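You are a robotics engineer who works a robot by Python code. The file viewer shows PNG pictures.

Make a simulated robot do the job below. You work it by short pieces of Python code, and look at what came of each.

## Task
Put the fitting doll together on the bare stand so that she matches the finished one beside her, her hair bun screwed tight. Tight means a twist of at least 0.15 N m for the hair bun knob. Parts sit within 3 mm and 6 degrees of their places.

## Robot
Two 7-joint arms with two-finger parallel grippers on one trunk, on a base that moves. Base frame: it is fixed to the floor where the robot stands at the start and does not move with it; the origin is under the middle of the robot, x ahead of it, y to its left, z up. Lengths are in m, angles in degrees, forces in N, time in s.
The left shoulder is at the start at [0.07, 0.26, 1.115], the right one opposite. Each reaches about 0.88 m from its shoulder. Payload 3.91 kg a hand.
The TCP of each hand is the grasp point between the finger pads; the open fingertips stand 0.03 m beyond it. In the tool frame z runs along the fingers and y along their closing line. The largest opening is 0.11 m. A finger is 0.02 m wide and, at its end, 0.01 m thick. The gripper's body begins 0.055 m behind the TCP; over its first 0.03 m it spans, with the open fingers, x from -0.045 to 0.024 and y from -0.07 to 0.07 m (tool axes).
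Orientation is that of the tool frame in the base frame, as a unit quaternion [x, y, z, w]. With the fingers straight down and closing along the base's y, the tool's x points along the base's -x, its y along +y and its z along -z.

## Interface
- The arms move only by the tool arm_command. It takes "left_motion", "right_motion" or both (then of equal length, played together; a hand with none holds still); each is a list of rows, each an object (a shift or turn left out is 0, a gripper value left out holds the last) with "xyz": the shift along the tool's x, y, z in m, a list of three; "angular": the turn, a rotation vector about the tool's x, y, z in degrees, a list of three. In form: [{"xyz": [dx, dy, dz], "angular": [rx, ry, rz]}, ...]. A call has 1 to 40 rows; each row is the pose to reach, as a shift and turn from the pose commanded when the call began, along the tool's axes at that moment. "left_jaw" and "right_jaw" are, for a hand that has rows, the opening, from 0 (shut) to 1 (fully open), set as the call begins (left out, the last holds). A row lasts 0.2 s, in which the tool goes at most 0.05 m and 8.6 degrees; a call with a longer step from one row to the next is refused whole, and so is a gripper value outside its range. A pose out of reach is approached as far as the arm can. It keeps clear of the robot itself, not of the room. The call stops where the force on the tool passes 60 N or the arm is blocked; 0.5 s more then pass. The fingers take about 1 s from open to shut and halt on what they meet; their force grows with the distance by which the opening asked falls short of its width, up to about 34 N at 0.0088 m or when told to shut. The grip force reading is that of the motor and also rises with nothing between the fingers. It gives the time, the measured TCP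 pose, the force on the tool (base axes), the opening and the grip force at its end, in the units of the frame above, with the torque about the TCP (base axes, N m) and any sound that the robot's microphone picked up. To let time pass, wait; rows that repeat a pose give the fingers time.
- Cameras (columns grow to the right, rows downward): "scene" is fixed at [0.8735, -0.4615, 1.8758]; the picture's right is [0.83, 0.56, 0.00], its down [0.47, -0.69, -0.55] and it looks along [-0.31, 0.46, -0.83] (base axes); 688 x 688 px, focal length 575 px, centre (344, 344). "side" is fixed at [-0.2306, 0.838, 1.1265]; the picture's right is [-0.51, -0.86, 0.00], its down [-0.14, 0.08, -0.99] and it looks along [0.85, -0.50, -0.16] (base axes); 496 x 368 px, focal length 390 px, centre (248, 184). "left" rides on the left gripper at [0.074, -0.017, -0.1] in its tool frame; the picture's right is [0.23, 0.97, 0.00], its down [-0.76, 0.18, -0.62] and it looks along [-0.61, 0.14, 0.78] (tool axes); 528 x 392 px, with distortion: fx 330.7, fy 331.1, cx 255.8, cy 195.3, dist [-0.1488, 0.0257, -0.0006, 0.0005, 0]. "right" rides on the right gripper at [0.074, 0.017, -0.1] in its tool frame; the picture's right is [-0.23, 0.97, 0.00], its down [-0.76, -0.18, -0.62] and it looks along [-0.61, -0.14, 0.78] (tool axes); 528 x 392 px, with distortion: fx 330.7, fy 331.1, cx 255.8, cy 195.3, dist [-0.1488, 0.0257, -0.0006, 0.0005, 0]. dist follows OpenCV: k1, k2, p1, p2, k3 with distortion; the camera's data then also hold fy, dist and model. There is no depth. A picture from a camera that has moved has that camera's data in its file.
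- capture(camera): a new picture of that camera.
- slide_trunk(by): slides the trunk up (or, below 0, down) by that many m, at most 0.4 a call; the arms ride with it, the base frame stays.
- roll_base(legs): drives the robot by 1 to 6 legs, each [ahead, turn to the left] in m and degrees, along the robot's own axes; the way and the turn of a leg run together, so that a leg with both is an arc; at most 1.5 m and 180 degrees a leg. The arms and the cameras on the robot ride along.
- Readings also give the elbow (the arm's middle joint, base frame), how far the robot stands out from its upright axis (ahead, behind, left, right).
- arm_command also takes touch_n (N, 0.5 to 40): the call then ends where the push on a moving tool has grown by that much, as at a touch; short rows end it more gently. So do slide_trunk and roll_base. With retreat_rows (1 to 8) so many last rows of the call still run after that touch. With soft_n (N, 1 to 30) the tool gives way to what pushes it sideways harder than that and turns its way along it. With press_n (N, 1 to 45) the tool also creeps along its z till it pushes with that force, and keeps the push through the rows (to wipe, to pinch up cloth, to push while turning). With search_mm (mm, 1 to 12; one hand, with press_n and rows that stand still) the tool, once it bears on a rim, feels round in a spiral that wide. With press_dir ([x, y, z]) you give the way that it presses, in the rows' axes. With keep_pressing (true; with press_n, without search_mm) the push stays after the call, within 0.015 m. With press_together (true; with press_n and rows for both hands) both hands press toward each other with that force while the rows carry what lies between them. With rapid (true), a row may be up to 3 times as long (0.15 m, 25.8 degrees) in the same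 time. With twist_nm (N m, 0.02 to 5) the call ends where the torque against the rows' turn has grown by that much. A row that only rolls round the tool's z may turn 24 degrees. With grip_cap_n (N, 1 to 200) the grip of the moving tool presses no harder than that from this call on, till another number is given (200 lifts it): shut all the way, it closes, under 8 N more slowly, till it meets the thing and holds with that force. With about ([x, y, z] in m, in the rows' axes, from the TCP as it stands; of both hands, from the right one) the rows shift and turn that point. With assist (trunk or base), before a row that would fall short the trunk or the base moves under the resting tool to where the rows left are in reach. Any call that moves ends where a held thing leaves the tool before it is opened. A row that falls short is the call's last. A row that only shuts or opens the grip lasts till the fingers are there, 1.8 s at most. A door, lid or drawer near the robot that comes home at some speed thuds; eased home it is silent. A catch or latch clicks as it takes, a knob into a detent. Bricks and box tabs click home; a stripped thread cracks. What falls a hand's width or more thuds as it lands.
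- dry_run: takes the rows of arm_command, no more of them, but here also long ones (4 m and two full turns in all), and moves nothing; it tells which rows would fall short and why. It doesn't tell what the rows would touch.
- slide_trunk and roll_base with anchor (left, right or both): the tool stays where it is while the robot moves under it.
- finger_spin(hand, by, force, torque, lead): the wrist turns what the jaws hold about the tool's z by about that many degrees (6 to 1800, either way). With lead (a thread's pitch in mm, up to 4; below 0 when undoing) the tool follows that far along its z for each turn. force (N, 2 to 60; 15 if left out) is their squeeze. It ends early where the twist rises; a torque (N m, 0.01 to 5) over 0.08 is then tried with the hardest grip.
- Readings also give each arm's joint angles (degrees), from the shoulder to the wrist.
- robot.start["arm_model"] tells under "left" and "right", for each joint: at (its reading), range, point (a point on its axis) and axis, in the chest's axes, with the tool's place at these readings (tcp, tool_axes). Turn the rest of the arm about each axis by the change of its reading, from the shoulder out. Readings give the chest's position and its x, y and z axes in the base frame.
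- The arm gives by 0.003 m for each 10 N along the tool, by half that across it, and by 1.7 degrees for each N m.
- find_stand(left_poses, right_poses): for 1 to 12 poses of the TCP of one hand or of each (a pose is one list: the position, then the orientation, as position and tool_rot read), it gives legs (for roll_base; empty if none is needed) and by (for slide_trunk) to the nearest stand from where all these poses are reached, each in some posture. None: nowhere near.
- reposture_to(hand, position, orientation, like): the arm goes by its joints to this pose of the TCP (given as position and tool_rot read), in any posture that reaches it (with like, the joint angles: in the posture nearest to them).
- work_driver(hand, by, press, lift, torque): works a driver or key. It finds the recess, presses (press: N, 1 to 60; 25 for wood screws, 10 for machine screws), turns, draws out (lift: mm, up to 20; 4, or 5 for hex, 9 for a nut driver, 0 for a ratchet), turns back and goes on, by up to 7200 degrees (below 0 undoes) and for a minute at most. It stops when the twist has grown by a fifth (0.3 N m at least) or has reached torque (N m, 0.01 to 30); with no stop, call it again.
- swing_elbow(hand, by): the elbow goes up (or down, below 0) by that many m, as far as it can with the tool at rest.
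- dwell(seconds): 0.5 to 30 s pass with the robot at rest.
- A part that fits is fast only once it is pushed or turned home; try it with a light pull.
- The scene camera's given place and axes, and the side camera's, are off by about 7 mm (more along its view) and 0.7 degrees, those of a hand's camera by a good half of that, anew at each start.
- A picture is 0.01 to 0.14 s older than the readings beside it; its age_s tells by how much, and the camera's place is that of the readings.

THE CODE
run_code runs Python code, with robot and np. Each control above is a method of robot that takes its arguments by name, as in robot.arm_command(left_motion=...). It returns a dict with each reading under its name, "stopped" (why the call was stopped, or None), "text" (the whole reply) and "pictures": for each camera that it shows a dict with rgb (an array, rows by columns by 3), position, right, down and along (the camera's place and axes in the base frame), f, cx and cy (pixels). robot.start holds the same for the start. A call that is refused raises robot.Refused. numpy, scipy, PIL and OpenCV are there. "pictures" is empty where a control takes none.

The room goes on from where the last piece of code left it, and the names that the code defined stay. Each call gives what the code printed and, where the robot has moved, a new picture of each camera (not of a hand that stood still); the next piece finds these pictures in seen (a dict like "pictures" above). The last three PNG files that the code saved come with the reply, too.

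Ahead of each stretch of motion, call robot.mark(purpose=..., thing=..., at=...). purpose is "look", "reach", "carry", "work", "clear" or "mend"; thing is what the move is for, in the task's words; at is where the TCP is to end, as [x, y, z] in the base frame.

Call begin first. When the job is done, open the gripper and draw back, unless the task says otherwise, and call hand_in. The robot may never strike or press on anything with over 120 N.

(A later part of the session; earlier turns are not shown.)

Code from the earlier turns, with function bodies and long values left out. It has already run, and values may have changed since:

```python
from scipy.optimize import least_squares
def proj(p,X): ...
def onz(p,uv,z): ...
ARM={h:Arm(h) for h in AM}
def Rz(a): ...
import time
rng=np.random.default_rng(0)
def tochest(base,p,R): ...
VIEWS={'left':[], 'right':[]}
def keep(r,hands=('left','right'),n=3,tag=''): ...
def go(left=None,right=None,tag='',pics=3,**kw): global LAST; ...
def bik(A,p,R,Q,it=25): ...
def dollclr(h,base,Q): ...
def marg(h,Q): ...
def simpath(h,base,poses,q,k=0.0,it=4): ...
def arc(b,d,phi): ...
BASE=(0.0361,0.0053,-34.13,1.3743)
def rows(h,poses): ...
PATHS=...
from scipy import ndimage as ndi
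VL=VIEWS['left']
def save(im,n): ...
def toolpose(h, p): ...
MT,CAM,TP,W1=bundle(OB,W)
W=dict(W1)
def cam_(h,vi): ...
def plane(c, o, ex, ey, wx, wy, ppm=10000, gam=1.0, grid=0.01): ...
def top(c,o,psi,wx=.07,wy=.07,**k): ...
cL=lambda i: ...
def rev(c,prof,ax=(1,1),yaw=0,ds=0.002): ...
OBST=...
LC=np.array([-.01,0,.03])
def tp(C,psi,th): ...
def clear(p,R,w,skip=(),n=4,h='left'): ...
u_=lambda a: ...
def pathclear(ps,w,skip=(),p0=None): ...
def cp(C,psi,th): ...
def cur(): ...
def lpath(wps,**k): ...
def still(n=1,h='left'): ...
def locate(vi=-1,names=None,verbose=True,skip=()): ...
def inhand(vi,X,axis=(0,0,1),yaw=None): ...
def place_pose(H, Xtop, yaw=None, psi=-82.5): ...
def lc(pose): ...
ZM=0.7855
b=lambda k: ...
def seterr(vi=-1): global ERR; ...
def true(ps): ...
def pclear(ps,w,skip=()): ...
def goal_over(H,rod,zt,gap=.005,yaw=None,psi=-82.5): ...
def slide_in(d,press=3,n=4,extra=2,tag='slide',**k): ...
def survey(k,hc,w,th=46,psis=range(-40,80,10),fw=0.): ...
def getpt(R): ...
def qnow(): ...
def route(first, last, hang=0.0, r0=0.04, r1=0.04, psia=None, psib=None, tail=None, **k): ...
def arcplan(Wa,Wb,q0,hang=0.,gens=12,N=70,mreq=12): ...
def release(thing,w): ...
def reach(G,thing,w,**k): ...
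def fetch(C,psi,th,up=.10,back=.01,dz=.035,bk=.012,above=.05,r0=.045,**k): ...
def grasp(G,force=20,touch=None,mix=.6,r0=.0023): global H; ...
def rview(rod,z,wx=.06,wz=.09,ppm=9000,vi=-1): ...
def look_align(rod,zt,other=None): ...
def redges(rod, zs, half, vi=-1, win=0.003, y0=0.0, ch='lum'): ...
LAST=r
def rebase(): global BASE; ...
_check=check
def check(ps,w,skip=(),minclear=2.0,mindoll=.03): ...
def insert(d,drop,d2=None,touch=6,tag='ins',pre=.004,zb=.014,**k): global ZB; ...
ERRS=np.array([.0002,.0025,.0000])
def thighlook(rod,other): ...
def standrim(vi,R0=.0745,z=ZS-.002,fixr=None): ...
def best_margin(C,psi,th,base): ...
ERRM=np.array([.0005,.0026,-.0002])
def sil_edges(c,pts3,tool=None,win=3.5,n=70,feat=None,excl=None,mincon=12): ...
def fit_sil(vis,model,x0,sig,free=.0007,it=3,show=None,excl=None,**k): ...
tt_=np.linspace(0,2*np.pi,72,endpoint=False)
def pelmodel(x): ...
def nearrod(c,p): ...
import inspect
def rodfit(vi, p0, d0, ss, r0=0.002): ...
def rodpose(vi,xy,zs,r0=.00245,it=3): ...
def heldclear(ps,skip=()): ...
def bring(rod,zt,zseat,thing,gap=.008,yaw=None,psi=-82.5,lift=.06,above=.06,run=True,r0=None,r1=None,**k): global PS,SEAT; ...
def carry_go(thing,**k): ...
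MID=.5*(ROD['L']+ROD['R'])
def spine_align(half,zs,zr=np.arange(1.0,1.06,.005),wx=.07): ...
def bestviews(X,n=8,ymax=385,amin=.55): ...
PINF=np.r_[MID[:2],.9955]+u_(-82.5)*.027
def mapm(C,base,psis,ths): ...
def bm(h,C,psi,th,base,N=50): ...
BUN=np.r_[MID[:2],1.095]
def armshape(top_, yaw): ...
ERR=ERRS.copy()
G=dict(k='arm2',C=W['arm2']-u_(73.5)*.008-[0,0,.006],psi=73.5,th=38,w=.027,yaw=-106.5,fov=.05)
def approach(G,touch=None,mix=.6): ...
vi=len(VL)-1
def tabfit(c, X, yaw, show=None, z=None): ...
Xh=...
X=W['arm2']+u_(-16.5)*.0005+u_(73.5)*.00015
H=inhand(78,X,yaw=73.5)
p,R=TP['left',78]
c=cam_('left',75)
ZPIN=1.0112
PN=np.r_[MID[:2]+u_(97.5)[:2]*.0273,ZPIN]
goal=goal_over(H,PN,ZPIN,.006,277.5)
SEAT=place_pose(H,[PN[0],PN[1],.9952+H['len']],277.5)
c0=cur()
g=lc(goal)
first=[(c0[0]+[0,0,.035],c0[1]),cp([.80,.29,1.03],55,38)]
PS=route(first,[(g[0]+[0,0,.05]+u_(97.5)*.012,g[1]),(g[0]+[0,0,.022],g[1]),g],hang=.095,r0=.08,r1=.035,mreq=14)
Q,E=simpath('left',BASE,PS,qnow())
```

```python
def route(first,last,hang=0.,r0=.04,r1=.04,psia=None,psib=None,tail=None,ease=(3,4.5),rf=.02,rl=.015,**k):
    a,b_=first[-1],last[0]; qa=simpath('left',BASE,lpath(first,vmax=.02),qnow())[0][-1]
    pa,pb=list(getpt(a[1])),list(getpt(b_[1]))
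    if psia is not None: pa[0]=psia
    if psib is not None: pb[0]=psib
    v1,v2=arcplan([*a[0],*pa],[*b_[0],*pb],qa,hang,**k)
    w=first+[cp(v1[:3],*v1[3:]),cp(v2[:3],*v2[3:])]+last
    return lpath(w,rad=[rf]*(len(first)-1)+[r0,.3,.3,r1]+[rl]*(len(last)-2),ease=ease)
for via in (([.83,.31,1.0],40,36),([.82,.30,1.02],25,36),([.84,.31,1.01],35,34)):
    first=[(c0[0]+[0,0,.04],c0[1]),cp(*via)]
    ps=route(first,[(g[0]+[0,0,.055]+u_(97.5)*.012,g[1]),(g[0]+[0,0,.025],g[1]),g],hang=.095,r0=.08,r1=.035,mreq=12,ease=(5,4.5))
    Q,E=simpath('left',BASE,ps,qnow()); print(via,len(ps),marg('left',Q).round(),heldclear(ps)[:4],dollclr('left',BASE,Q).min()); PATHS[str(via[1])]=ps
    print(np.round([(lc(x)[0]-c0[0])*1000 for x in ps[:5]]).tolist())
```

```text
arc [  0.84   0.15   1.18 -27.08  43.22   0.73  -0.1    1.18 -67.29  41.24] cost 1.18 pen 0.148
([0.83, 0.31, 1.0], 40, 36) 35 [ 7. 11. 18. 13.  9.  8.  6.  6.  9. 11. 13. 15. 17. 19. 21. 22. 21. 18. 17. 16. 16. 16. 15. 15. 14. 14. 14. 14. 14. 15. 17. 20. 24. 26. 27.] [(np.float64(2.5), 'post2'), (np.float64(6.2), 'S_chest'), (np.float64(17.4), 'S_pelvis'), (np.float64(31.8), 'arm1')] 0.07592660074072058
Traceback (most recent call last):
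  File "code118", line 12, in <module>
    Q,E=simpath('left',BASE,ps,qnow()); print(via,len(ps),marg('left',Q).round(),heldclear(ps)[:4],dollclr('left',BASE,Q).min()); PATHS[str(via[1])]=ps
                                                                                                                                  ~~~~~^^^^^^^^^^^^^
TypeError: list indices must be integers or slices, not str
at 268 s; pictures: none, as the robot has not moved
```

```python
src=inspect.getsource(arcplan).replace("def arcplan(Wa,Wb,q0,hang=0.,gens=12,N=70,mreq=12):","def arcplan(Wa,Wb,q0,hang=0.,gens=14,N=70,mreq=12,zc=None,xs=(.64,.75)):").replace("np.array([.64 if y<0 else .75,y,1.17+hang*.7,m[3],m[4]])","np.array([xs[0] if y<0 else xs[1],y,zc or 1.17+hang*.7,m[3],m[4]])")
ARCSRC=src; exec(src)
cand=[]
for via in (([.83,.31,1.0],40,36),([.82,.30,1.0],25,36),([.84,.31,.99],30,34)):
    first=[(c0[0]+[0,0,.04],c0[1]),cp(*via)]
    ps=route(first,[(g[0]+[0,0,.055]+u_(97.5)*.012,g[1]),(g[0]+[0,0,.025],g[1]),g],hang=.095,r0=.08,r1=.035,mreq=14,ease=(5,4.5),zc=1.14)
    Q,E=simpath('left',BASE,ps,qnow()); print(via,len(ps),marg('left',Q).round(),heldclear(ps,skip=('S_chest','S_pelvis'))[:4],dollclr('left',BASE,Q).min()); cand.append(ps)
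    print(np.round([(lc(x)[0]-c0[0])*1000 for x in ps[:5]]).tolist())
```

```text
arc [  0.84   0.14   1.08 -27.08  43.22   0.65  -0.23   1.12 -67.96  39.52] cost 1.05 pen 0.077
([0.83, 0.31, 1.0], 40, 36) 34 [ 7. 11. 18. 13.  9.  8.  7.  8. 12. 17. 22. 26. 30. 34. 36. 38. 35. 32. 28. 25. 23. 21. 19. 19. 18. 17. 17. 17. 17. 18. 21. 25. 28. 28.] [(np.float64(2.5), 'post2'), (np.float64(31.5), 'arm1'), (np.float64(35.1), 'post1'), (np.float64(40.1), 'S_thighL')] 0.08095463166795533
[[0.0, 0.0, 7.0], [-0.0, -0.0, 23.0], [-4.0, -3.0, 44.0], [-9.0, -6.0, 54.0], [-18.0, -12.0, 70.0]]
arc [  0.75   0.06   1.09 -28.37  38.72   0.7   -0.12   1.12 -56.64  40.76] cost 0.9 pen 0.0
([0.82, 0.3, 1.0], 25, 36) 32 [ 7. 11. 18. 14. 12. 11. 13. 15. 16. 18. 20. 19. 19. 19. 19. 20. 18. 17. 17. 17. 17. 16. 15. 15. 14. 15. 16. 17. 20. 24. 27. 28.] [(np.float64(2.5), 'post2'), (np.float64(35.9), 'arm1'), (np.float64(36.4), 'post1'), (np.float64(40.1), 'S_thighL')] 0.07735798953816386
[[0.0, 0.0, 7.0], [-0.0, -0.0, 23.0], [-4.0, -3.0, 43.0], [-8.0, -6.0, 50.0], [-16.0, -12.0, 61.0]]
arc [  0.78   0.09   1.09 -21.39  37.5    0.72  -0.15   1.1  -52.62  37.96] cost 0.93 pen 0.0
([0.84, 0.31, 0.99], 30, 34) 32 [ 7. 11. 19. 15. 13. 13. 14. 16. 17. 18. 19. 18. 18. 18. 18. 17. 15. 15. 15. 15. 15. 15. 14. 14. 14. 15. 16. 17. 20. 24. 27. 27.] [(np.float64(2.5), 'post2'), (np.float64(31.8), 'arm1'), (np.float64(34.6), 'post1'), (np.float64(40.1), 'S_thighL')] 0.07707353036407427
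[[0.0, 0.0, 7.0], [-0.0, -0.0, 23.0], [-3.0, -3.0, 43.0], [-6.0, -5.0, 50.0], [-11.0, -10.0, 60.0]]
at 268 s; pictures: none, as the robot has not moved
```

```python
PS=cand[2]
if check(PS,.016):
    carry_go('arm')
    vi=len(VL)-1; p,R=toolpose('left',VL[-1]); Xt=p+R@H['top']; print('bottom-pin by readings',((Xt-R@H['axis']*H['len']-PN)@Rz(-82.5)*1000).round(1),'axis',R@H['axis'])
    c=cam_('left',vi)
    save(np.hstack([top(c,np.r_[MID[:2],.9952],-82.5,.04,.09,ppm=10000,grid=.005),top(c,Xt,-82.5,.03,.03,ppm=30000,grid=.002)]),'a.png'); save(rview(PN,1.0,.09,.08,11000),'b.png')
```

```text
32 rows; margin 7.0 err 0.0 doll: arm 0.077 hand 55.6 end [ 69.   7. -80.  87. -57. -35. -79.] [((8.4, 2), 'post2'), ((10.8, 5), 'S_chest'), ((19.2, 2), 'S_pelvis'), ((52.2, 1), 'arm1')] every row is in reach
t 274.5 stopped None
left pos [0.4645, -0.382, 1.0484] -cmd mm [0.1 3.1 0.6] rot err [-0.22  0.15  0.05] F [-0.3, -0.2, -0.2] T [0.02, 0.01, -0.02] grip 0.0155 19.3 j [69.3, 7.6, -79.2, 87.8, -56.7, -35.2, -78.8]
  >> left joints allow a turn about the tool's z of: [130.0, -230.0]
bottom-pin by readings [-0.2  0.   7. ] axis [0.0017 0.005  1.    ]
at 274 s; pictures: scene, left, side, a.png, b.png
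```

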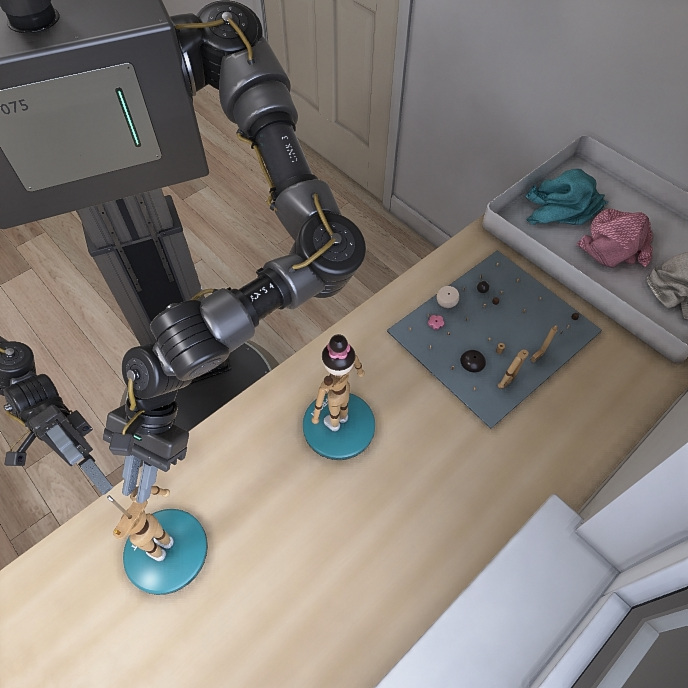

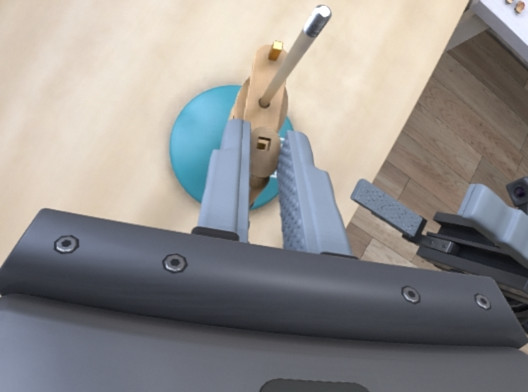

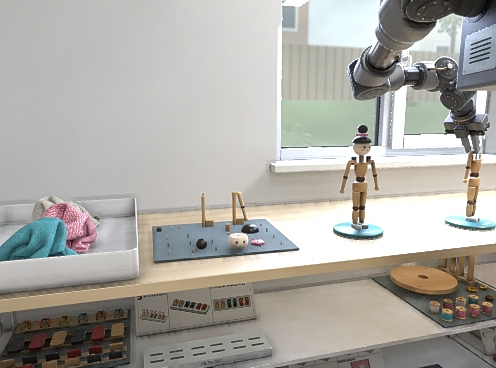

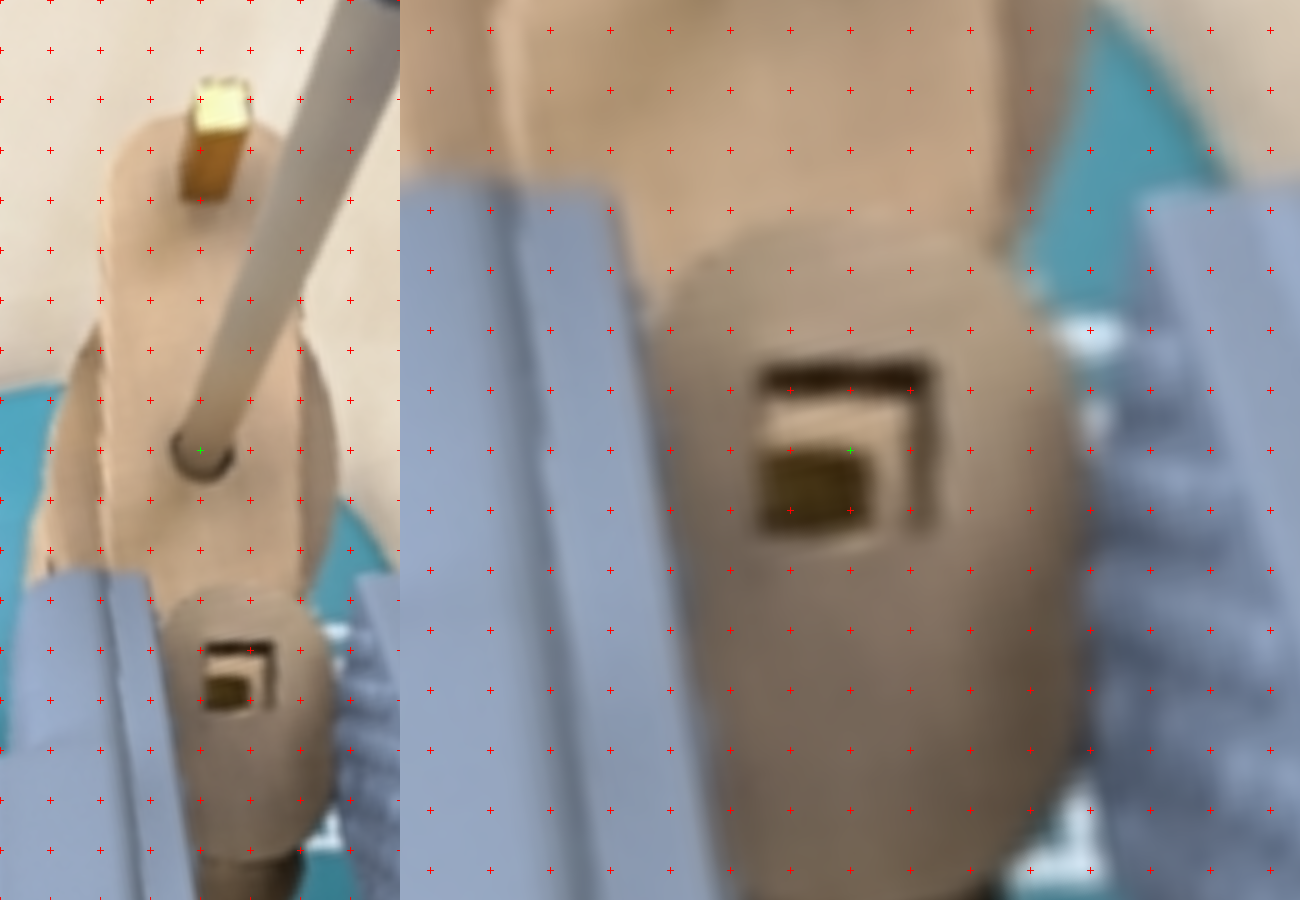

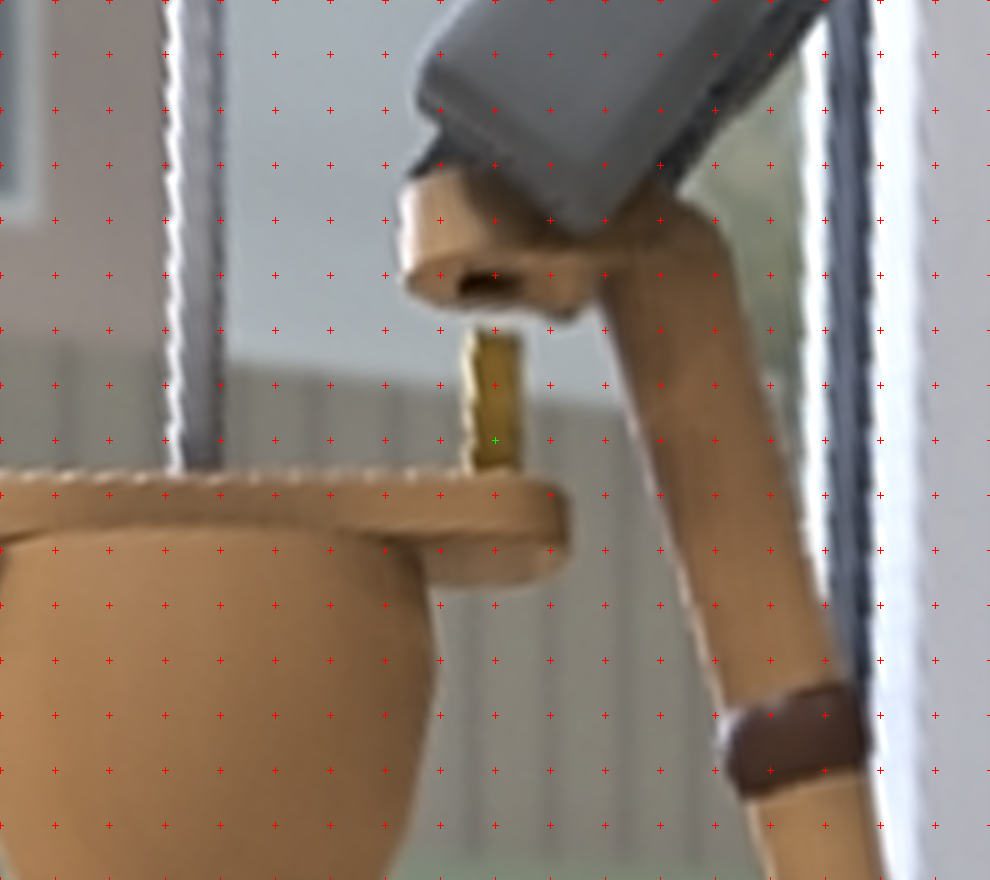

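```python
H['len']=.008
d=.0004*u_(-172.5)+.0004*u_(97.5)
r=insert(d,.0212,touch=5,pre=.002)
vi=len(VL)-1; p,R=toolpose('left',VL[-1]); Xt=p+R@H['top']; c=cam_('left',vi)
save(np.hstack([top(c,np.r_[MID[:2],.9952],-82.5,.04,.09,ppm=10000,grid=.005),top(c,Xt,-82.5,.03,.03,ppm=30000,grid=.002)]),'a.png'); save(rview(PN,1.0,.09,.08,11000),'b.png')
```

```text
t 276.4 stopped None
left pos [0.4649, -0.3833, 1.0291] -cmd mm [1.  1.5 2.5] rot err [-0.32  0.2  -0.05] F [-0.6, 1.2, 2.2] T [0.0, 0.02, 0.01] grip 0.0155 19.6 j [67.5, 7.8, -80.6, 86.4, -53.1, -35.4, -81.9]
  >> left joints allow a turn about the tool's z of: [130.0, -210.0]
top [ 0.4685 -0.4011  1.0042] bottom z 0.9962 axis [0.0019 0.0061 1.    ]
yaw 277.5581814776225
at 276 s; pictures: scene, left, side, a.png, b.png
```

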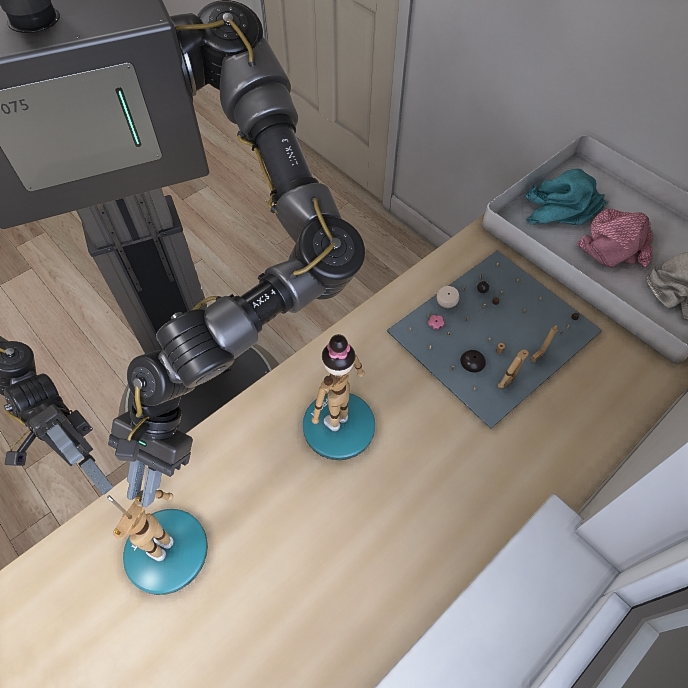

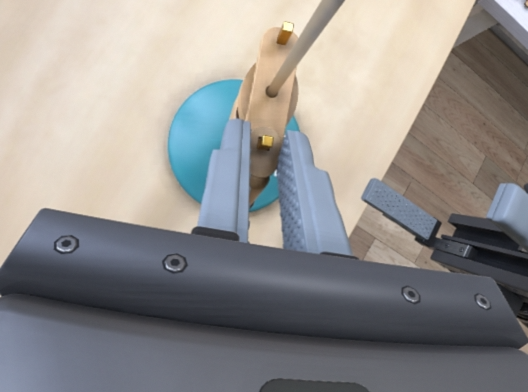

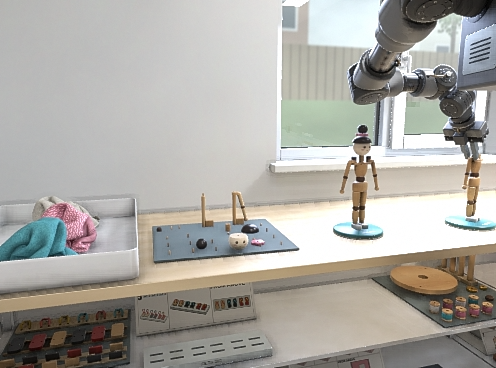

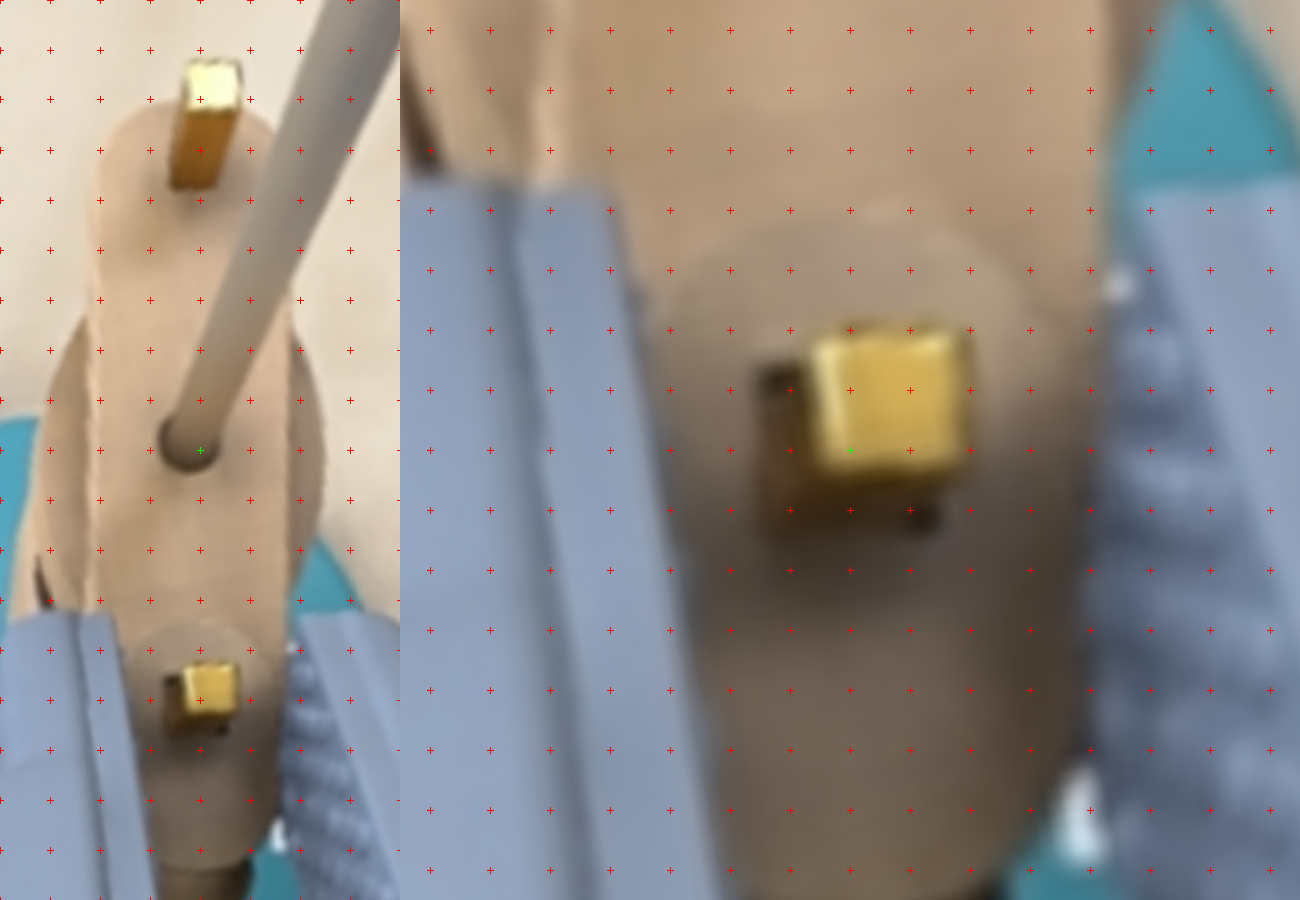

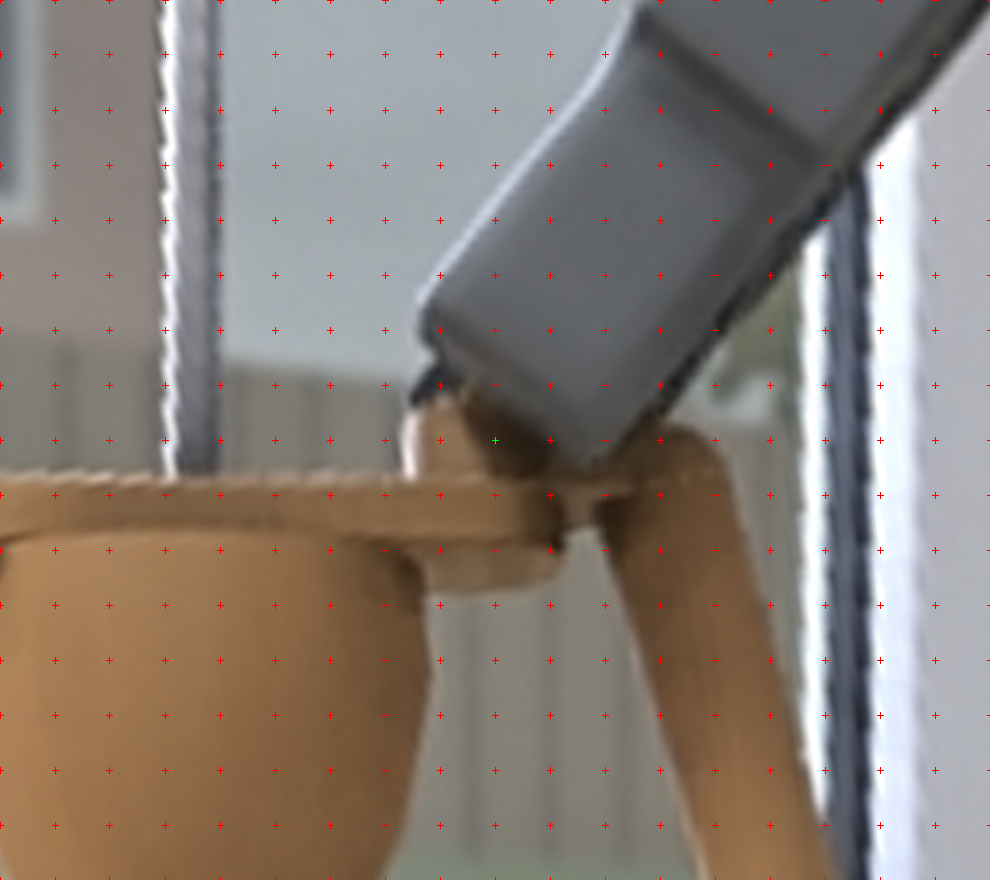

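```python
r=release('arm',.027); keep(r,['right'],3,'arm on')
OBST['S_armN']=armshape(np.r_[PN[:2],1.002],97.5)
def capmodel(x):
    cx,cy,rb,rt,zt=x; return np.vstack([np.c_[cx+r_*np.cos(tt_),cy+r_*np.sin(tt_),np.full(72,z)] for r_,z in ((rb,ZM),(rb,zt-.002),(rt,zt))])
for k in ('capB','capAc'): print(k,bestviews(np.r_[W[k][:2],.797],14))
feat=lambda im:(im[...,0]-im[...,2])*1.0-.25*im.mean(-1)
xB,o=fit_sil([59,60,64,65,66,70,72],capmodel,np.array([.900,.4870,.0072,.0062,.797]),np.array([.005,.005,.001,.001,.003]),show='a.png',it=5,feat=feat,win=5)
save(rview(PN,.96,.12,.14,6000),'b.png')
```

```text
t 277.1 stopped None
left pos [0.4652, -0.3828, 1.0269] -cmd mm [1.3 2.  0.3] rot err [-0.01 -0.22 -0.07] F [0.8, 0.3, -0.1] T [-0.02, 0.02, 0.02] grip 0.0276 0.1 j [67.5, 7.7, -80.8, 86.3, -53.3, -35.8, -81.9]
  >> left joints allow a turn about the tool's z of: [130.0, -210.0]
capB [(0.166, 65, 62, -174), (0.166, 66, 62, -174), (0.199, 64, 66, -174), (0.215, 71, 46, -154), (0.215, 72, 46, -153), (0.233, 60, 70, -127), (0.234, 59, 70, -127), (0.242, 15, 36, -163), (0.243, 16, 36, -163), (0.252, 40, 49, -135), (0.264, 70, 53, -150), (0.274, 58, 66, -130), (0.275, 14, 41, -159), (0.723, 1, 51, -158)]
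capAc [(0.153, 7, 76, -111), (0.153, 8, 75, -110), (0.162, 71, 74, -3), (0.162, 72, 74, -3), (0.166, 41, 60, -42), (0.166, 42, 60, -41), (0.179, 6, 77, -123), (0.185, 14, 83, -148), (0.212, 30, 46, 126), (0.213, 29, 46, 126), (0.217, 70, 78, -21), (0.243, 28, 51, 130), (0.291, 77, 58, -37), (0.291, 78, 58, -37)]
fit [0.9027 0.4884 0.0077 0.0071 0.7946] +- [0.0003 0.0003 0.     0.0001 0.0002] offs [-0.1  0.  -0.1 -0.  -0.2 -0.1 -0.2 -0.   0.5 -0.3  0.1 -0.3  0.2  0.5] n [70, 70, 70, 70, 70, 70, 70] med 0.37
at 277 s; pictures: scene, left, side, b.png
```

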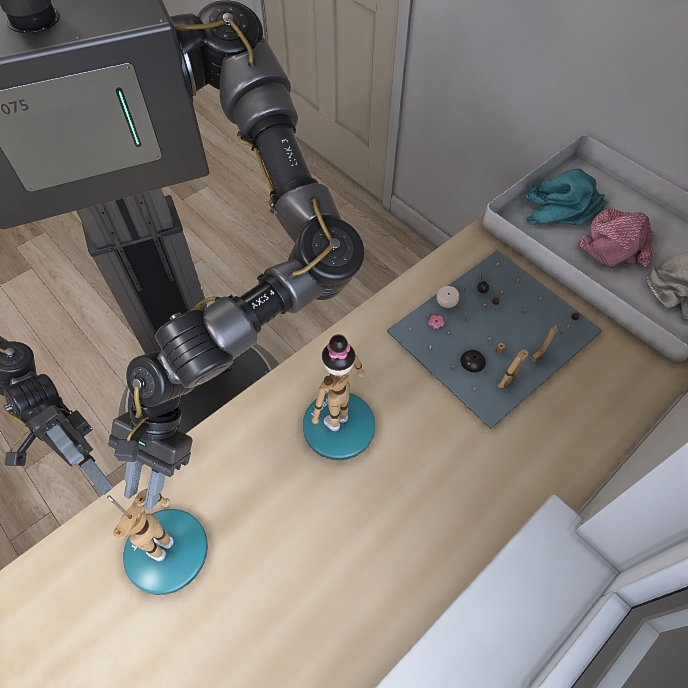

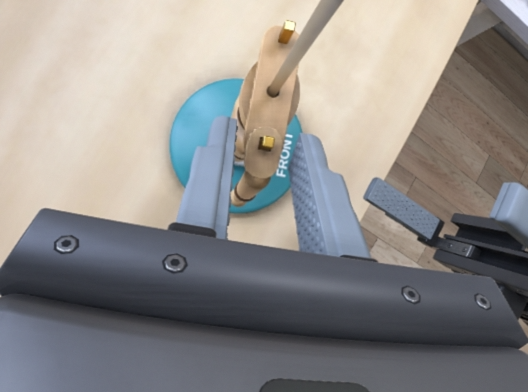

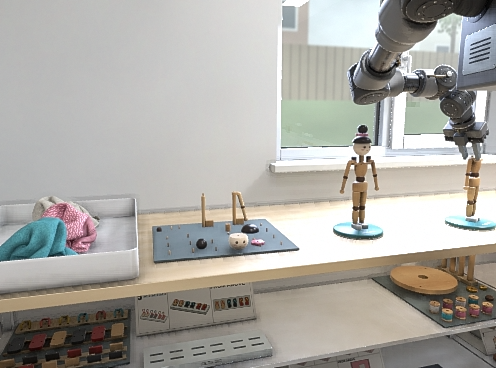

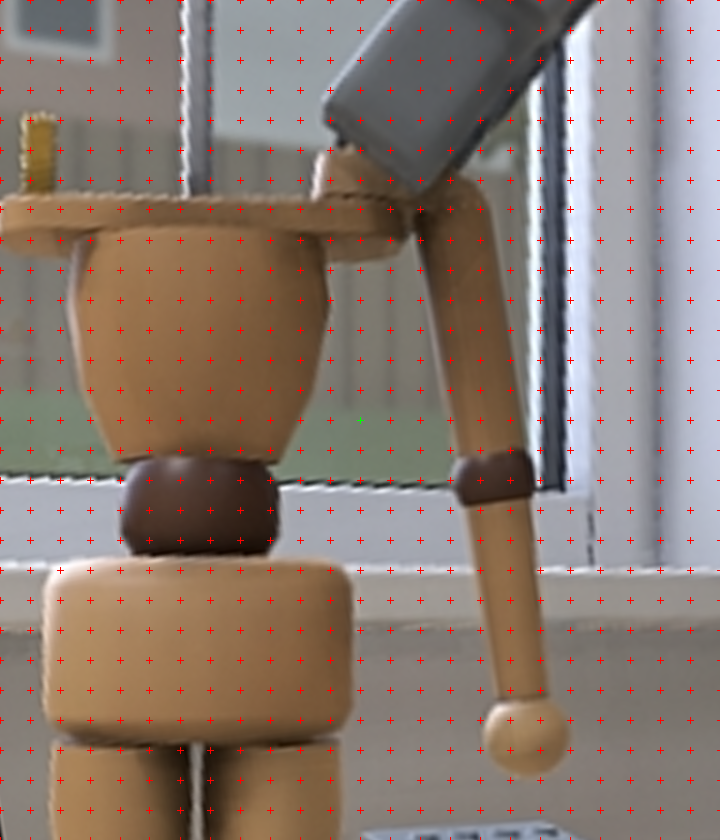

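```python
ims=[]
for i,X in ((66,xB),(72,xB),(15,xB),(40,xB)):
    c=cL(i); o=np.r_[X[:2],.791]; v=o-c['position']; v/=np.linalg.norm(v); ex=np.cross(v,[0,0,1]); ex/=np.linalg.norm(ex); ey=np.cross(ex,v)
    ims.append(plane(c,o,ex,ey,.03,.03,ppm=12000,grid=.005,gam=.6))
xA,o=fit_sil([7,71,41,14,30,70],capmodel,np.array([.7285,.4262,.0076,.007,.795]),np.array([.005,.005,.001,.001,.003]),it=5,feat=feat,win=4)
ims2=[]
for i,X in ((71,xA),(41,xA),(30,xA),(28,xA)):
    c=cL(i); o=np.r_[X[:2],.791]; v=o-c['position']; v/=np.linalg.norm(v); ex=np.cross(v,[0,0,1]); ex/=np.linalg.norm(ex); ey=np.cross(ex,v)
    ims2.append(plane(c,o,ex,ey,.03,.03,ppm=12000,grid=.005,gam=.6))
save(np.vstack([np.hstack(ims),np.hstack(ims2)]),'a.png')
print(bestviews(np.array([.5967,-.0444,1.0]),8))
for h in ('left','right'): print(h,[(i,v['tag']) for i,v in enumerate(VIEWS[h][:8])])
```

```text
fit [0.7291 0.4259 0.0076 0.0071 0.7953] +- [0.0004 0.0003 0.     0.0001 0.0002] offs [-0.1 -0.3  0.9  1.  -0.1  0.  -0.2 -0.1  0.3 -0.1 -0.3  0.1] n [70, 40, 45, 53, 67, 47] med 0.39
[]
left [(0, 'start'), (1, 'trunk'), (2, 'base'), (3, 'base2'), (4, 'trunk2'), (5, 'hover0'), (6, 'preA'), (7, 'atA')]
right [(0, 'start'), (1, 'trunk'), (2, 'base'), (3, 'base2'), (4, 'trunk2'), (5, 'hover0'), (6, 'overL'), (7, 'alignL')]
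at 277 s; pictures: a.png
```

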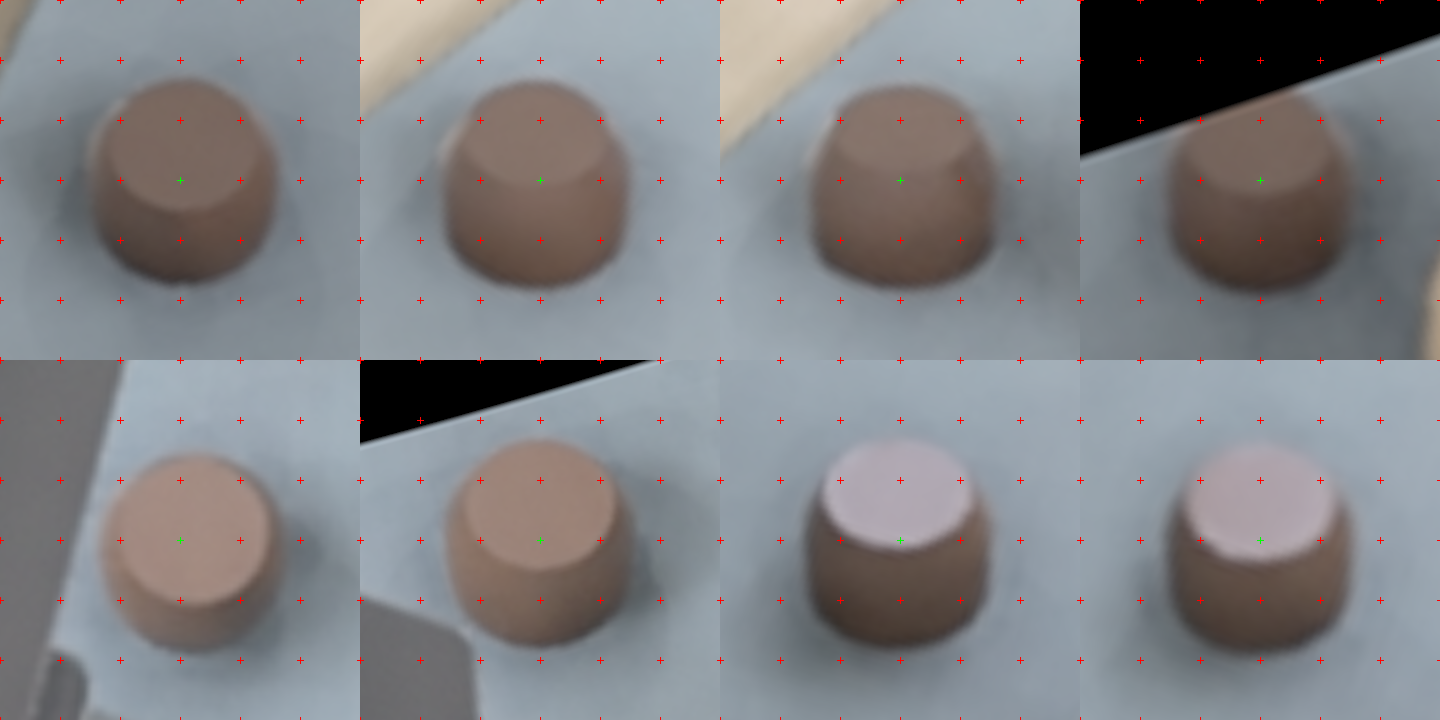

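```python
W['capB']=np.r_[xB[:2],ZM+.011]; W['capA']=np.r_[xA[:2],ZM+.011]
capshape=lambda c:rev(np.array(c,float),[(0,.0073),(.006,.0077),(.011,.006)])
OBST['capB']=capshape(b('capB')); OBST['capA']=capshape(b('capA'))
c=cL(66)
for nm_,uv in (('pp1',(323,93)),('pp2',(361,126))):
    X=onz(c,uv,ZM+.007); print(X); OBST[nm_]=rev(np.r_[X[:2],ZM],[(0,.002),(.011,.002)])
for th in (30,38,46): print(th); survey('capB',.002,.026,th,range(0,61,10),fw=.001)
for psi in (-56,-66,-82.5,-100,-111,-120):
    C=np.r_[PN[:2],1.0045]; print(psi,[(clear(*tp(C,psi,th),.024,n=1,skip=('S_armN','S_chest')),best_margin(C,psi,th,BASE)) for th in (38,46)])
```

```text
[0.9001 0.4499 0.7925]
[0.8931 0.4255 0.7925]
30
0 [(12.4, 'tray', 0), (13.8, 'pp1', 5)] margin None
10 [(13.3, 'pp1', 5), (19.4, 'tray', 0)] margin None
20 [(14.0, 'pp1', 5), (25.2, 'tray', 0)] margin None
30 [(15.7, 'pp1', 5), (26.3, 'tray', 2)] margin None
40 [(18.4, 'pp1', 5), (27.4, 'tray', 2)] margin None
50 [(21.7, 'pp1', 5), (29.3, 'tray', 2)] margin None
60 [(24.7, 'pp1', 5), (32.1, 'tray', 2)] margin None
38
0 [(13.2, 'tray', 0), (13.8, 'pp1', 5)] margin None
10 [(13.0, 'pp1', 5), (21.5, 'tray', 0)] margin None
20 [(12.7, 'pp1', 5), (26.9, 'tray', 2)] margin None
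30 [(13.5, 'pp1', 5), (27.3, 'tray', 2)] margin None
40 [(15.4, 'pp1', 5), (28.5, 'tray', 2)] margin None
50 [(18.3, 'pp1', 5), (28.0, 'post2', 9)] margin None
60 [(15.0, 'post2', 9), (21.0, 'pp1', 5)] margin None
46
0 [(13.8, 'pp1', 5), (14.2, 'tray', 0)] margin None
10 [(12.6, 'pp1', 5), (23.9, 'tray', 0)] margin None
20 [(11.6, 'pp1', 5), (28.0, 'tray', 2)] margin None
30 [(11.3, 'pp1', 5), (28.7, 'tray', 2)] margin None
40 [(12.2, 'pp1', 5), (27.7, 'post2', 0)] margin None
50 [(14.5, 'pp1', 5), (18.5, 'post2', 0)] margin None
60 [(4.2, 'post2', 9), (16.9, 'pp1', 6)] margin None
-56 [([(6.8, 'S_pelvis', 5)], 16), ([(8.7, 'S_pelvis', 5)], 25)]
-66 [([(9.3, 'S_pelvis', 5)], 24), ([(11.0, 'S_pelvis', 5)], 29)]
-82.5 [([(14.6, 'S_pelvis', 5)], 29), ([(16.0, 'S_pelvis', 5)], 34)]
-100 [([(9.2, 'S_pelvis', 2)], 30), ([(10.9, 'S_pelvis', 2)], 36)]
-111 [([(6.3, 'S_pelvis', 2)], 30), ([(8.2, 'S_pelvis', 2)], 35)]
-120 [([(4.1, 'S_pelvis', 2)], 29), ([(5.9, 'S_pelvis', 2)], 33)]
at 277 s; pictures: none, as the robot has not moved
```

```python
def bm2(h,C,psi,th,base,N=36,dmin=.04):
    p,R=tp(C,psi,th); pc,Rc=tochest(base,p,R); A=ARM[h]
    lo=np.radians([20,-15,-140,20,-70,-100,-100]);hi=np.radians([150,100,-20,130,70,60,100])
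    Q,e=bik(A,pc,Rc,rng.uniform(lo,hi,(N,7)),18); Q=Q[e<1e-3]
    if not len(Q): return -9
    m=np.degrees(np.minimum(Q-A.lim[:,0],A.lim[:,1]-Q))[:,:6].min(1); ok=dollclr(h,base,Q)>dmin
    return int(m[ok].max()) if ok.any() else -1
OPS={'farlo':(PINF+u_(-82.5)*.008,97.5,10),'farhi':(PINF+u_(-82.5)*.008+[0,0,.08],97.5,10),'bun':(BUN,-30,0),'bunhi':(BUN+[0,0,.06],-30,0),
     'arm1':(W['arm1']-[0,0,.005],73.5,10),'capB':(b('capB'),25,35),'capA':(b('capA'),20,10),'bunpick':(b('bun'),20,0),'near':(np.r_[PN[:2],1.005],-82.5,35),'flower':(b('flower'),20,10)}
print(list(OPS)); t0=time.time(); res=[]
for d in (.04,.07,.10,.13):
  for ph in (0,-10,-20,-30,-40):
    for z in (1.2,1.27,1.34,1.41):
        B_=(*arc(BASE[:3],d,ph),z); m=[bm2('left',*v,B_,N=24) for v in OPS.values()]
        res.append((min(m),d,ph,z,round(B_[0]*.9675-B_[1]*.253,3),m))
print(time.time()-t0)
res.sort(key=lambda x:-(x[0]+.1*np.mean(x[5])))
for x in res[:30]: print(x)
```

```text
['farlo', 'farhi', 'bun', 'bunhi', 'arm1', 'capB', 'capA', 'bunpick', 'near', 'flower']
12.670106410980225
(15, 0.07, -20, 1.27, np.float64(0.094), [15, 17, 23, 16, 35, 35, 45, 41, 16, 33])
(10, 0.1, -20, 1.27, np.float64(0.12), [19, 10, 19, 20, 37, 35, 39, 18, 11, 33])
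(10, 0.04, -30, 1.2, np.float64(0.066), [12, 10, 16, 11, 34, 33, 15, 22, 10, 31])
(8, 0.04, -20, 1.27, np.float64(0.068), [14, 8, 13, 18, 25, 33, 44, 49, 22, 34])
(7, 0.13, -10, 1.27, np.float64(0.152), [7, 7, 16, 18, 19, 50, 48, 49, 17, 28])
(6, 0.04, -20, 1.2, np.float64(0.068), [6, 6, 18, 12, 17, 50, 41, 40, 21, 27])
(5, 0.13, -10, 1.34, np.float64(0.152), [5, 7, 18, 15, 25, 29, 50, 52, 21, 39])
(4, 0.13, -10, 1.2, np.float64(0.152), [7, 4, 17, 15, 33, 50, 38, 39, 15, 21])
(4, 0.13, -20, 1.2, np.float64(0.146), [20, 18, 26, 23, 31, 38, 18, 19, 4, 26])
(4, 0.07, -30, 1.2, np.float64(0.091), [14, 15, 19, 18, 33, 26, 22, 12, 4, 32])
(3, 0.1, -10, 1.34, np.float64(0.125), [3, 4, 17, 16, 25, 24, 57, 57, 26, 40])
(3, 0.1, -10, 1.27, np.float64(0.125), [4, 3, 15, 16, 23, 48, 48, 49, 22, 29])
(1, 0.1, -20, 1.2, np.float64(0.12), [19, 1, 21, 22, 34, 46, 30, 31, 9, 25])
(1, 0.1, -10, 1.2, np.float64(0.125), [3, 1, 14, 13, 14, 51, 38, 39, 20, 22])
(0, 0.13, -20, 1.27, np.float64(0.146), [21, 0, 21, 23, 40, 29, 38, 32, 6, 30])
(0, 0.07, -20, 1.2, np.float64(0.094), [5, 0, 22, 15, 31, 49, 36, 31, 15, 26])
(-9, 0.07, -20, 1.41, np.float64(0.094), [6, 14, 23, 23, 43, -9, 43, 37, 28, 56])
(-9, 0.04, -20, 1.41, np.float64(0.068), [13, 15, 22, 17, 39, -9, 43, 31, 33, 57])
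(-9, 0.07, -20, 1.34, np.float64(0.094), [17, 15, 22, 21, 33, -9, 49, 47, 21, 44])
(-9, 0.13, -10, 1.41, np.float64(0.152), [5, 6, 17, 16, 37, -9, 55, 49, 28, 51])
(-9, 0.1, -10, 1.41, np.float64(0.125), [1, 3, 17, 13, 35, -9, 54, 49, 33, 52])
(-9, 0.1, -20, 1.41, np.float64(0.12), [19, 19, 21, 25, 46, -9, 31, 35, 23, 33])
(-9, 0.1, -20, 1.34, np.float64(0.12), [10, 16, 21, 17, 46, -9, 39, 41, 16, 44])
(-9, 0.04, -30, 1.34, np.float64(0.066), [18, 16, 20, 20, 49, -9, 31, 29, 17, 49])
(-9, 0.13, -20, 1.41, np.float64(0.146), [18, 4, 21, 24, 53, -9, 38, 27, 19, 45])
(-9, 0.07, -10, 1.41, np.float64(0.097), [1, -9, 15, 16, 34, -9, 52, 47, 37, 54])
(-9, 0.07, -10, 1.27, np.float64(0.097), [0, -9, 14, 14, 15, 45, 49, 49, 27, 31])
(-9, 0.13, -20, 1.34, np.float64(0.146), [7, 22, 23, 19, 48, -9, 35, 39, 11, 40])
(-9, 0.04, -10, 1.41, np.float64(0.07), [1, -9, 13, 13, 33, -9, 49, 45, 39, 56])
(-9, 0.04, -20, 1.34, np.float64(0.068), [15, 9, 22, 20, 28, -9, 50, 25, 27, 44])
at 277 s; pictures: none, as the robot has not moved
```

```python
for z in (1.37,1.355,1.34,1.32,1.30): print(z,[[bm2('left',b('capB')+[0,0,.002],p,th,(*BASE[:3],z)) for p in (15,25,35)] for th in (35,46)])
print(robot.dry_run(left_motion=rows('left',[tp(b('capB')+[0,0,.1],25,44),tp(b('capB')+[0,0,.002],25,44)]))['text'])
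res=[]
for d in (.055,.07,.085,.10):
  for ph in (-15,-20,-25):
    for z in (1.27,1.29,1.31,1.33):
        B_=(*arc(BASE[:3],d,ph),z); O=dict(OPS); O['capB']=(b('capB')+[0,0,.002],28,42); m=[bm2('left',*v,B_,N=50) for v in O.values()]
        res.append((min(m),d,ph,z,round(B_[0]*.9675-B_[1]*.253,3),m))
res.sort(key=lambda x:-(x[0]+.1*np.mean(x[5])))
print(list(OPS))
for x in res[:16]: print(x)
```

```text
1.37 [[-9, -9, -9], [-9, -9, -9]]
1.355 [[-9, -9, -9], [-9, -9, -9]]
1.34 [[-9, -9, -9], [-9, -9, -9]]
1.32 [[-9, -9, -9], [8, 16, 8]]
1.3 [[-9, -9, -9], [28, 30, 28]]
left hand would fall short: row 2 (row 2: the arm is stretched; short by 0.053 m and 0.0 degrees; the last pose is in reach with the trunk moved by -0.05 m; with assist the robot looks for a place from which the rows are in reach)
['farlo', 'farhi', 'bun', 'bunhi', 'arm1', 'capB', 'capA', 'bunpick', 'near', 'flower']
(16, 0.085, -20, 1.31, np.float64(0.107), [16, 16, 20, 22, 40, 32, 40, 44, 16, 39])
(15, 0.085, -20, 1.29, np.float64(0.107), [20, 18, 23, 23, 42, 39, 45, 42, 15, 36])
(15, 0.07, -20, 1.29, np.float64(0.094), [16, 17, 15, 23, 33, 39, 49, 35, 18, 36])
(14, 0.085, -20, 1.27, np.float64(0.107), [16, 15, 22, 23, 40, 43, 44, 43, 14, 33])
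(13, 0.1, -15, 1.29, np.float64(0.123), [13, 13, 23, 23, 38, 46, 44, 51, 17, 34])
(13, 0.1, -15, 1.33, np.float64(0.123), [13, 13, 23, 23, 26, 33, 55, 51, 20, 40])
(13, 0.085, -20, 1.33, np.float64(0.107), [14, 13, 24, 24, 42, 22, 46, 43, 18, 42])
(13, 0.055, -20, 1.33, np.float64(0.081), [13, 14, 22, 18, 32, 19, 51, 46, 23, 42])
(13, 0.1, -20, 1.31, np.float64(0.12), [19, 19, 23, 22, 42, 33, 28, 39, 13, 39])
(13, 0.055, -25, 1.27, np.float64(0.08), [13, 16, 22, 18, 42, 38, 38, 37, 14, 36])
(12, 0.055, -20, 1.27, np.float64(0.081), [12, 14, 21, 20, 39, 43, 50, 45, 19, 34])
(12, 0.07, -20, 1.27, np.float64(0.094), [15, 12, 23, 22, 42, 44, 41, 42, 17, 34])
(12, 0.07, -25, 1.29, np.float64(0.093), [13, 18, 20, 21, 43, 31, 42, 34, 12, 39])
(12, 0.055, -25, 1.29, np.float64(0.08), [17, 12, 21, 20, 44, 29, 40, 17, 15, 39])
(11, 0.1, -15, 1.27, np.float64(0.123), [13, 11, 21, 22, 39, 51, 50, 48, 16, 31])
(11, 0.07, -20, 1.31, np.float64(0.094), [18, 11, 22, 20, 44, 32, 48, 43, 19, 39])
at 277 s; pictures: scene, side
```

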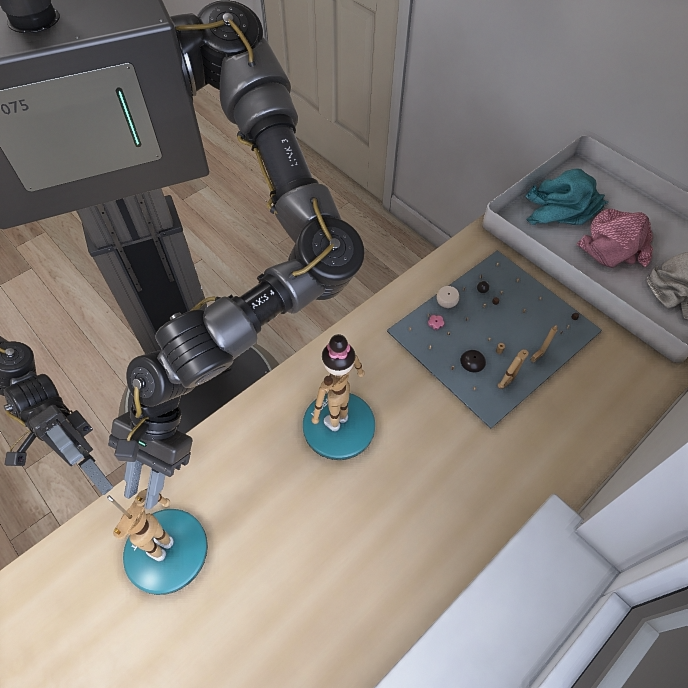

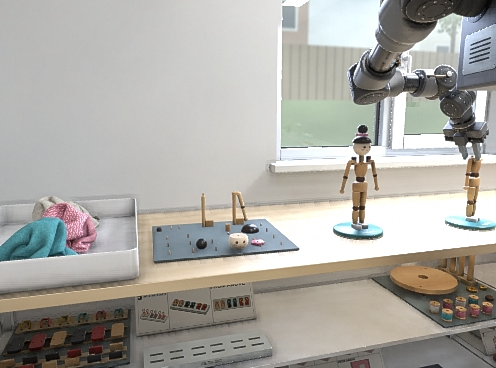

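```python
_check0=_check
def check(ps,w,skip=(),minclear=2.0,mindoll=.03,mm=6):
    rebase(); ok=_check0(ps,w,skip,minclear,mindoll); Q,E=simpath('left',BASE,ps,qnow()); return ok and marg('left',Q[1:]).min()>=mm
ERR=ERRS.copy(); DZ=.07
G=dict(k='capB',C=b('capB')+[0,0,.002]+u_(43)*.001,psi=43,th=42,w=.027,fov=.04)
print(clear(*tp(G['C'],43,42),.027),bm2('left',G['C'],43,42,(*BASE[:3],1.367-DZ)))
c0=cur(); pre=G['C']+[0,0,.035+DZ]-u_(43)*.01-ERRM
ps=route([(c0[0]+u_(97.5)*.03+[0,0,.07],c0[1])],[cp(pre+[0,0,.07]-u_(43)*.04,43,42),cp(pre,43,42)],r0=.04,r1=.06,mreq=14,zc=1.15)
ok=check(ps,.027); Q,E=simpath('left',BASE,ps,qnow()); print(marg('left',Q).round())
print('sink',pathclear([(ps[-1][0]+ERR-[0,0,DZ],ps[-1][1])],.027,p0=ps[-1]))
PS=ps; print(ok)
```

```text
[(5.9, 'capB', 5), (14.4, 'pp1', 5), (26.2, 'post2', 0), (29.7, 'tray', 2)] 7
arc [  0.64  -0.18   1.13 -64.06  44.04   0.74   0.06   1.11 -28.99  42.95] cost 1.06 pen 0.0
29 rows; margin 14.0 err 0.0 doll: arm 0.071 hand 56.0 end [ 48.  62. -75.  36. -33. -25. -45.] [((8.5, 2), 'S_armN'), ((11.7, 2), 'S_chest'), ((26.0, 2), 'S_pelvis'), ((55.8, 1), 'doll')] every row is in reach
[29. 24. 17. 15. 14. 14. 14. 15. 16. 15. 15. 15. 17. 21. 23. 24. 27. 29. 31. 33. 34. 35. 36. 35. 38. 44. 43. 37. 34.]
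sink [((27.9, 0), 'post2'), ((28.1, 5), 'capB'), ((31.3, 5), 'pp1'), ((38.4, 2), 'tray')]
True
at 277 s; pictures: scene, side
```

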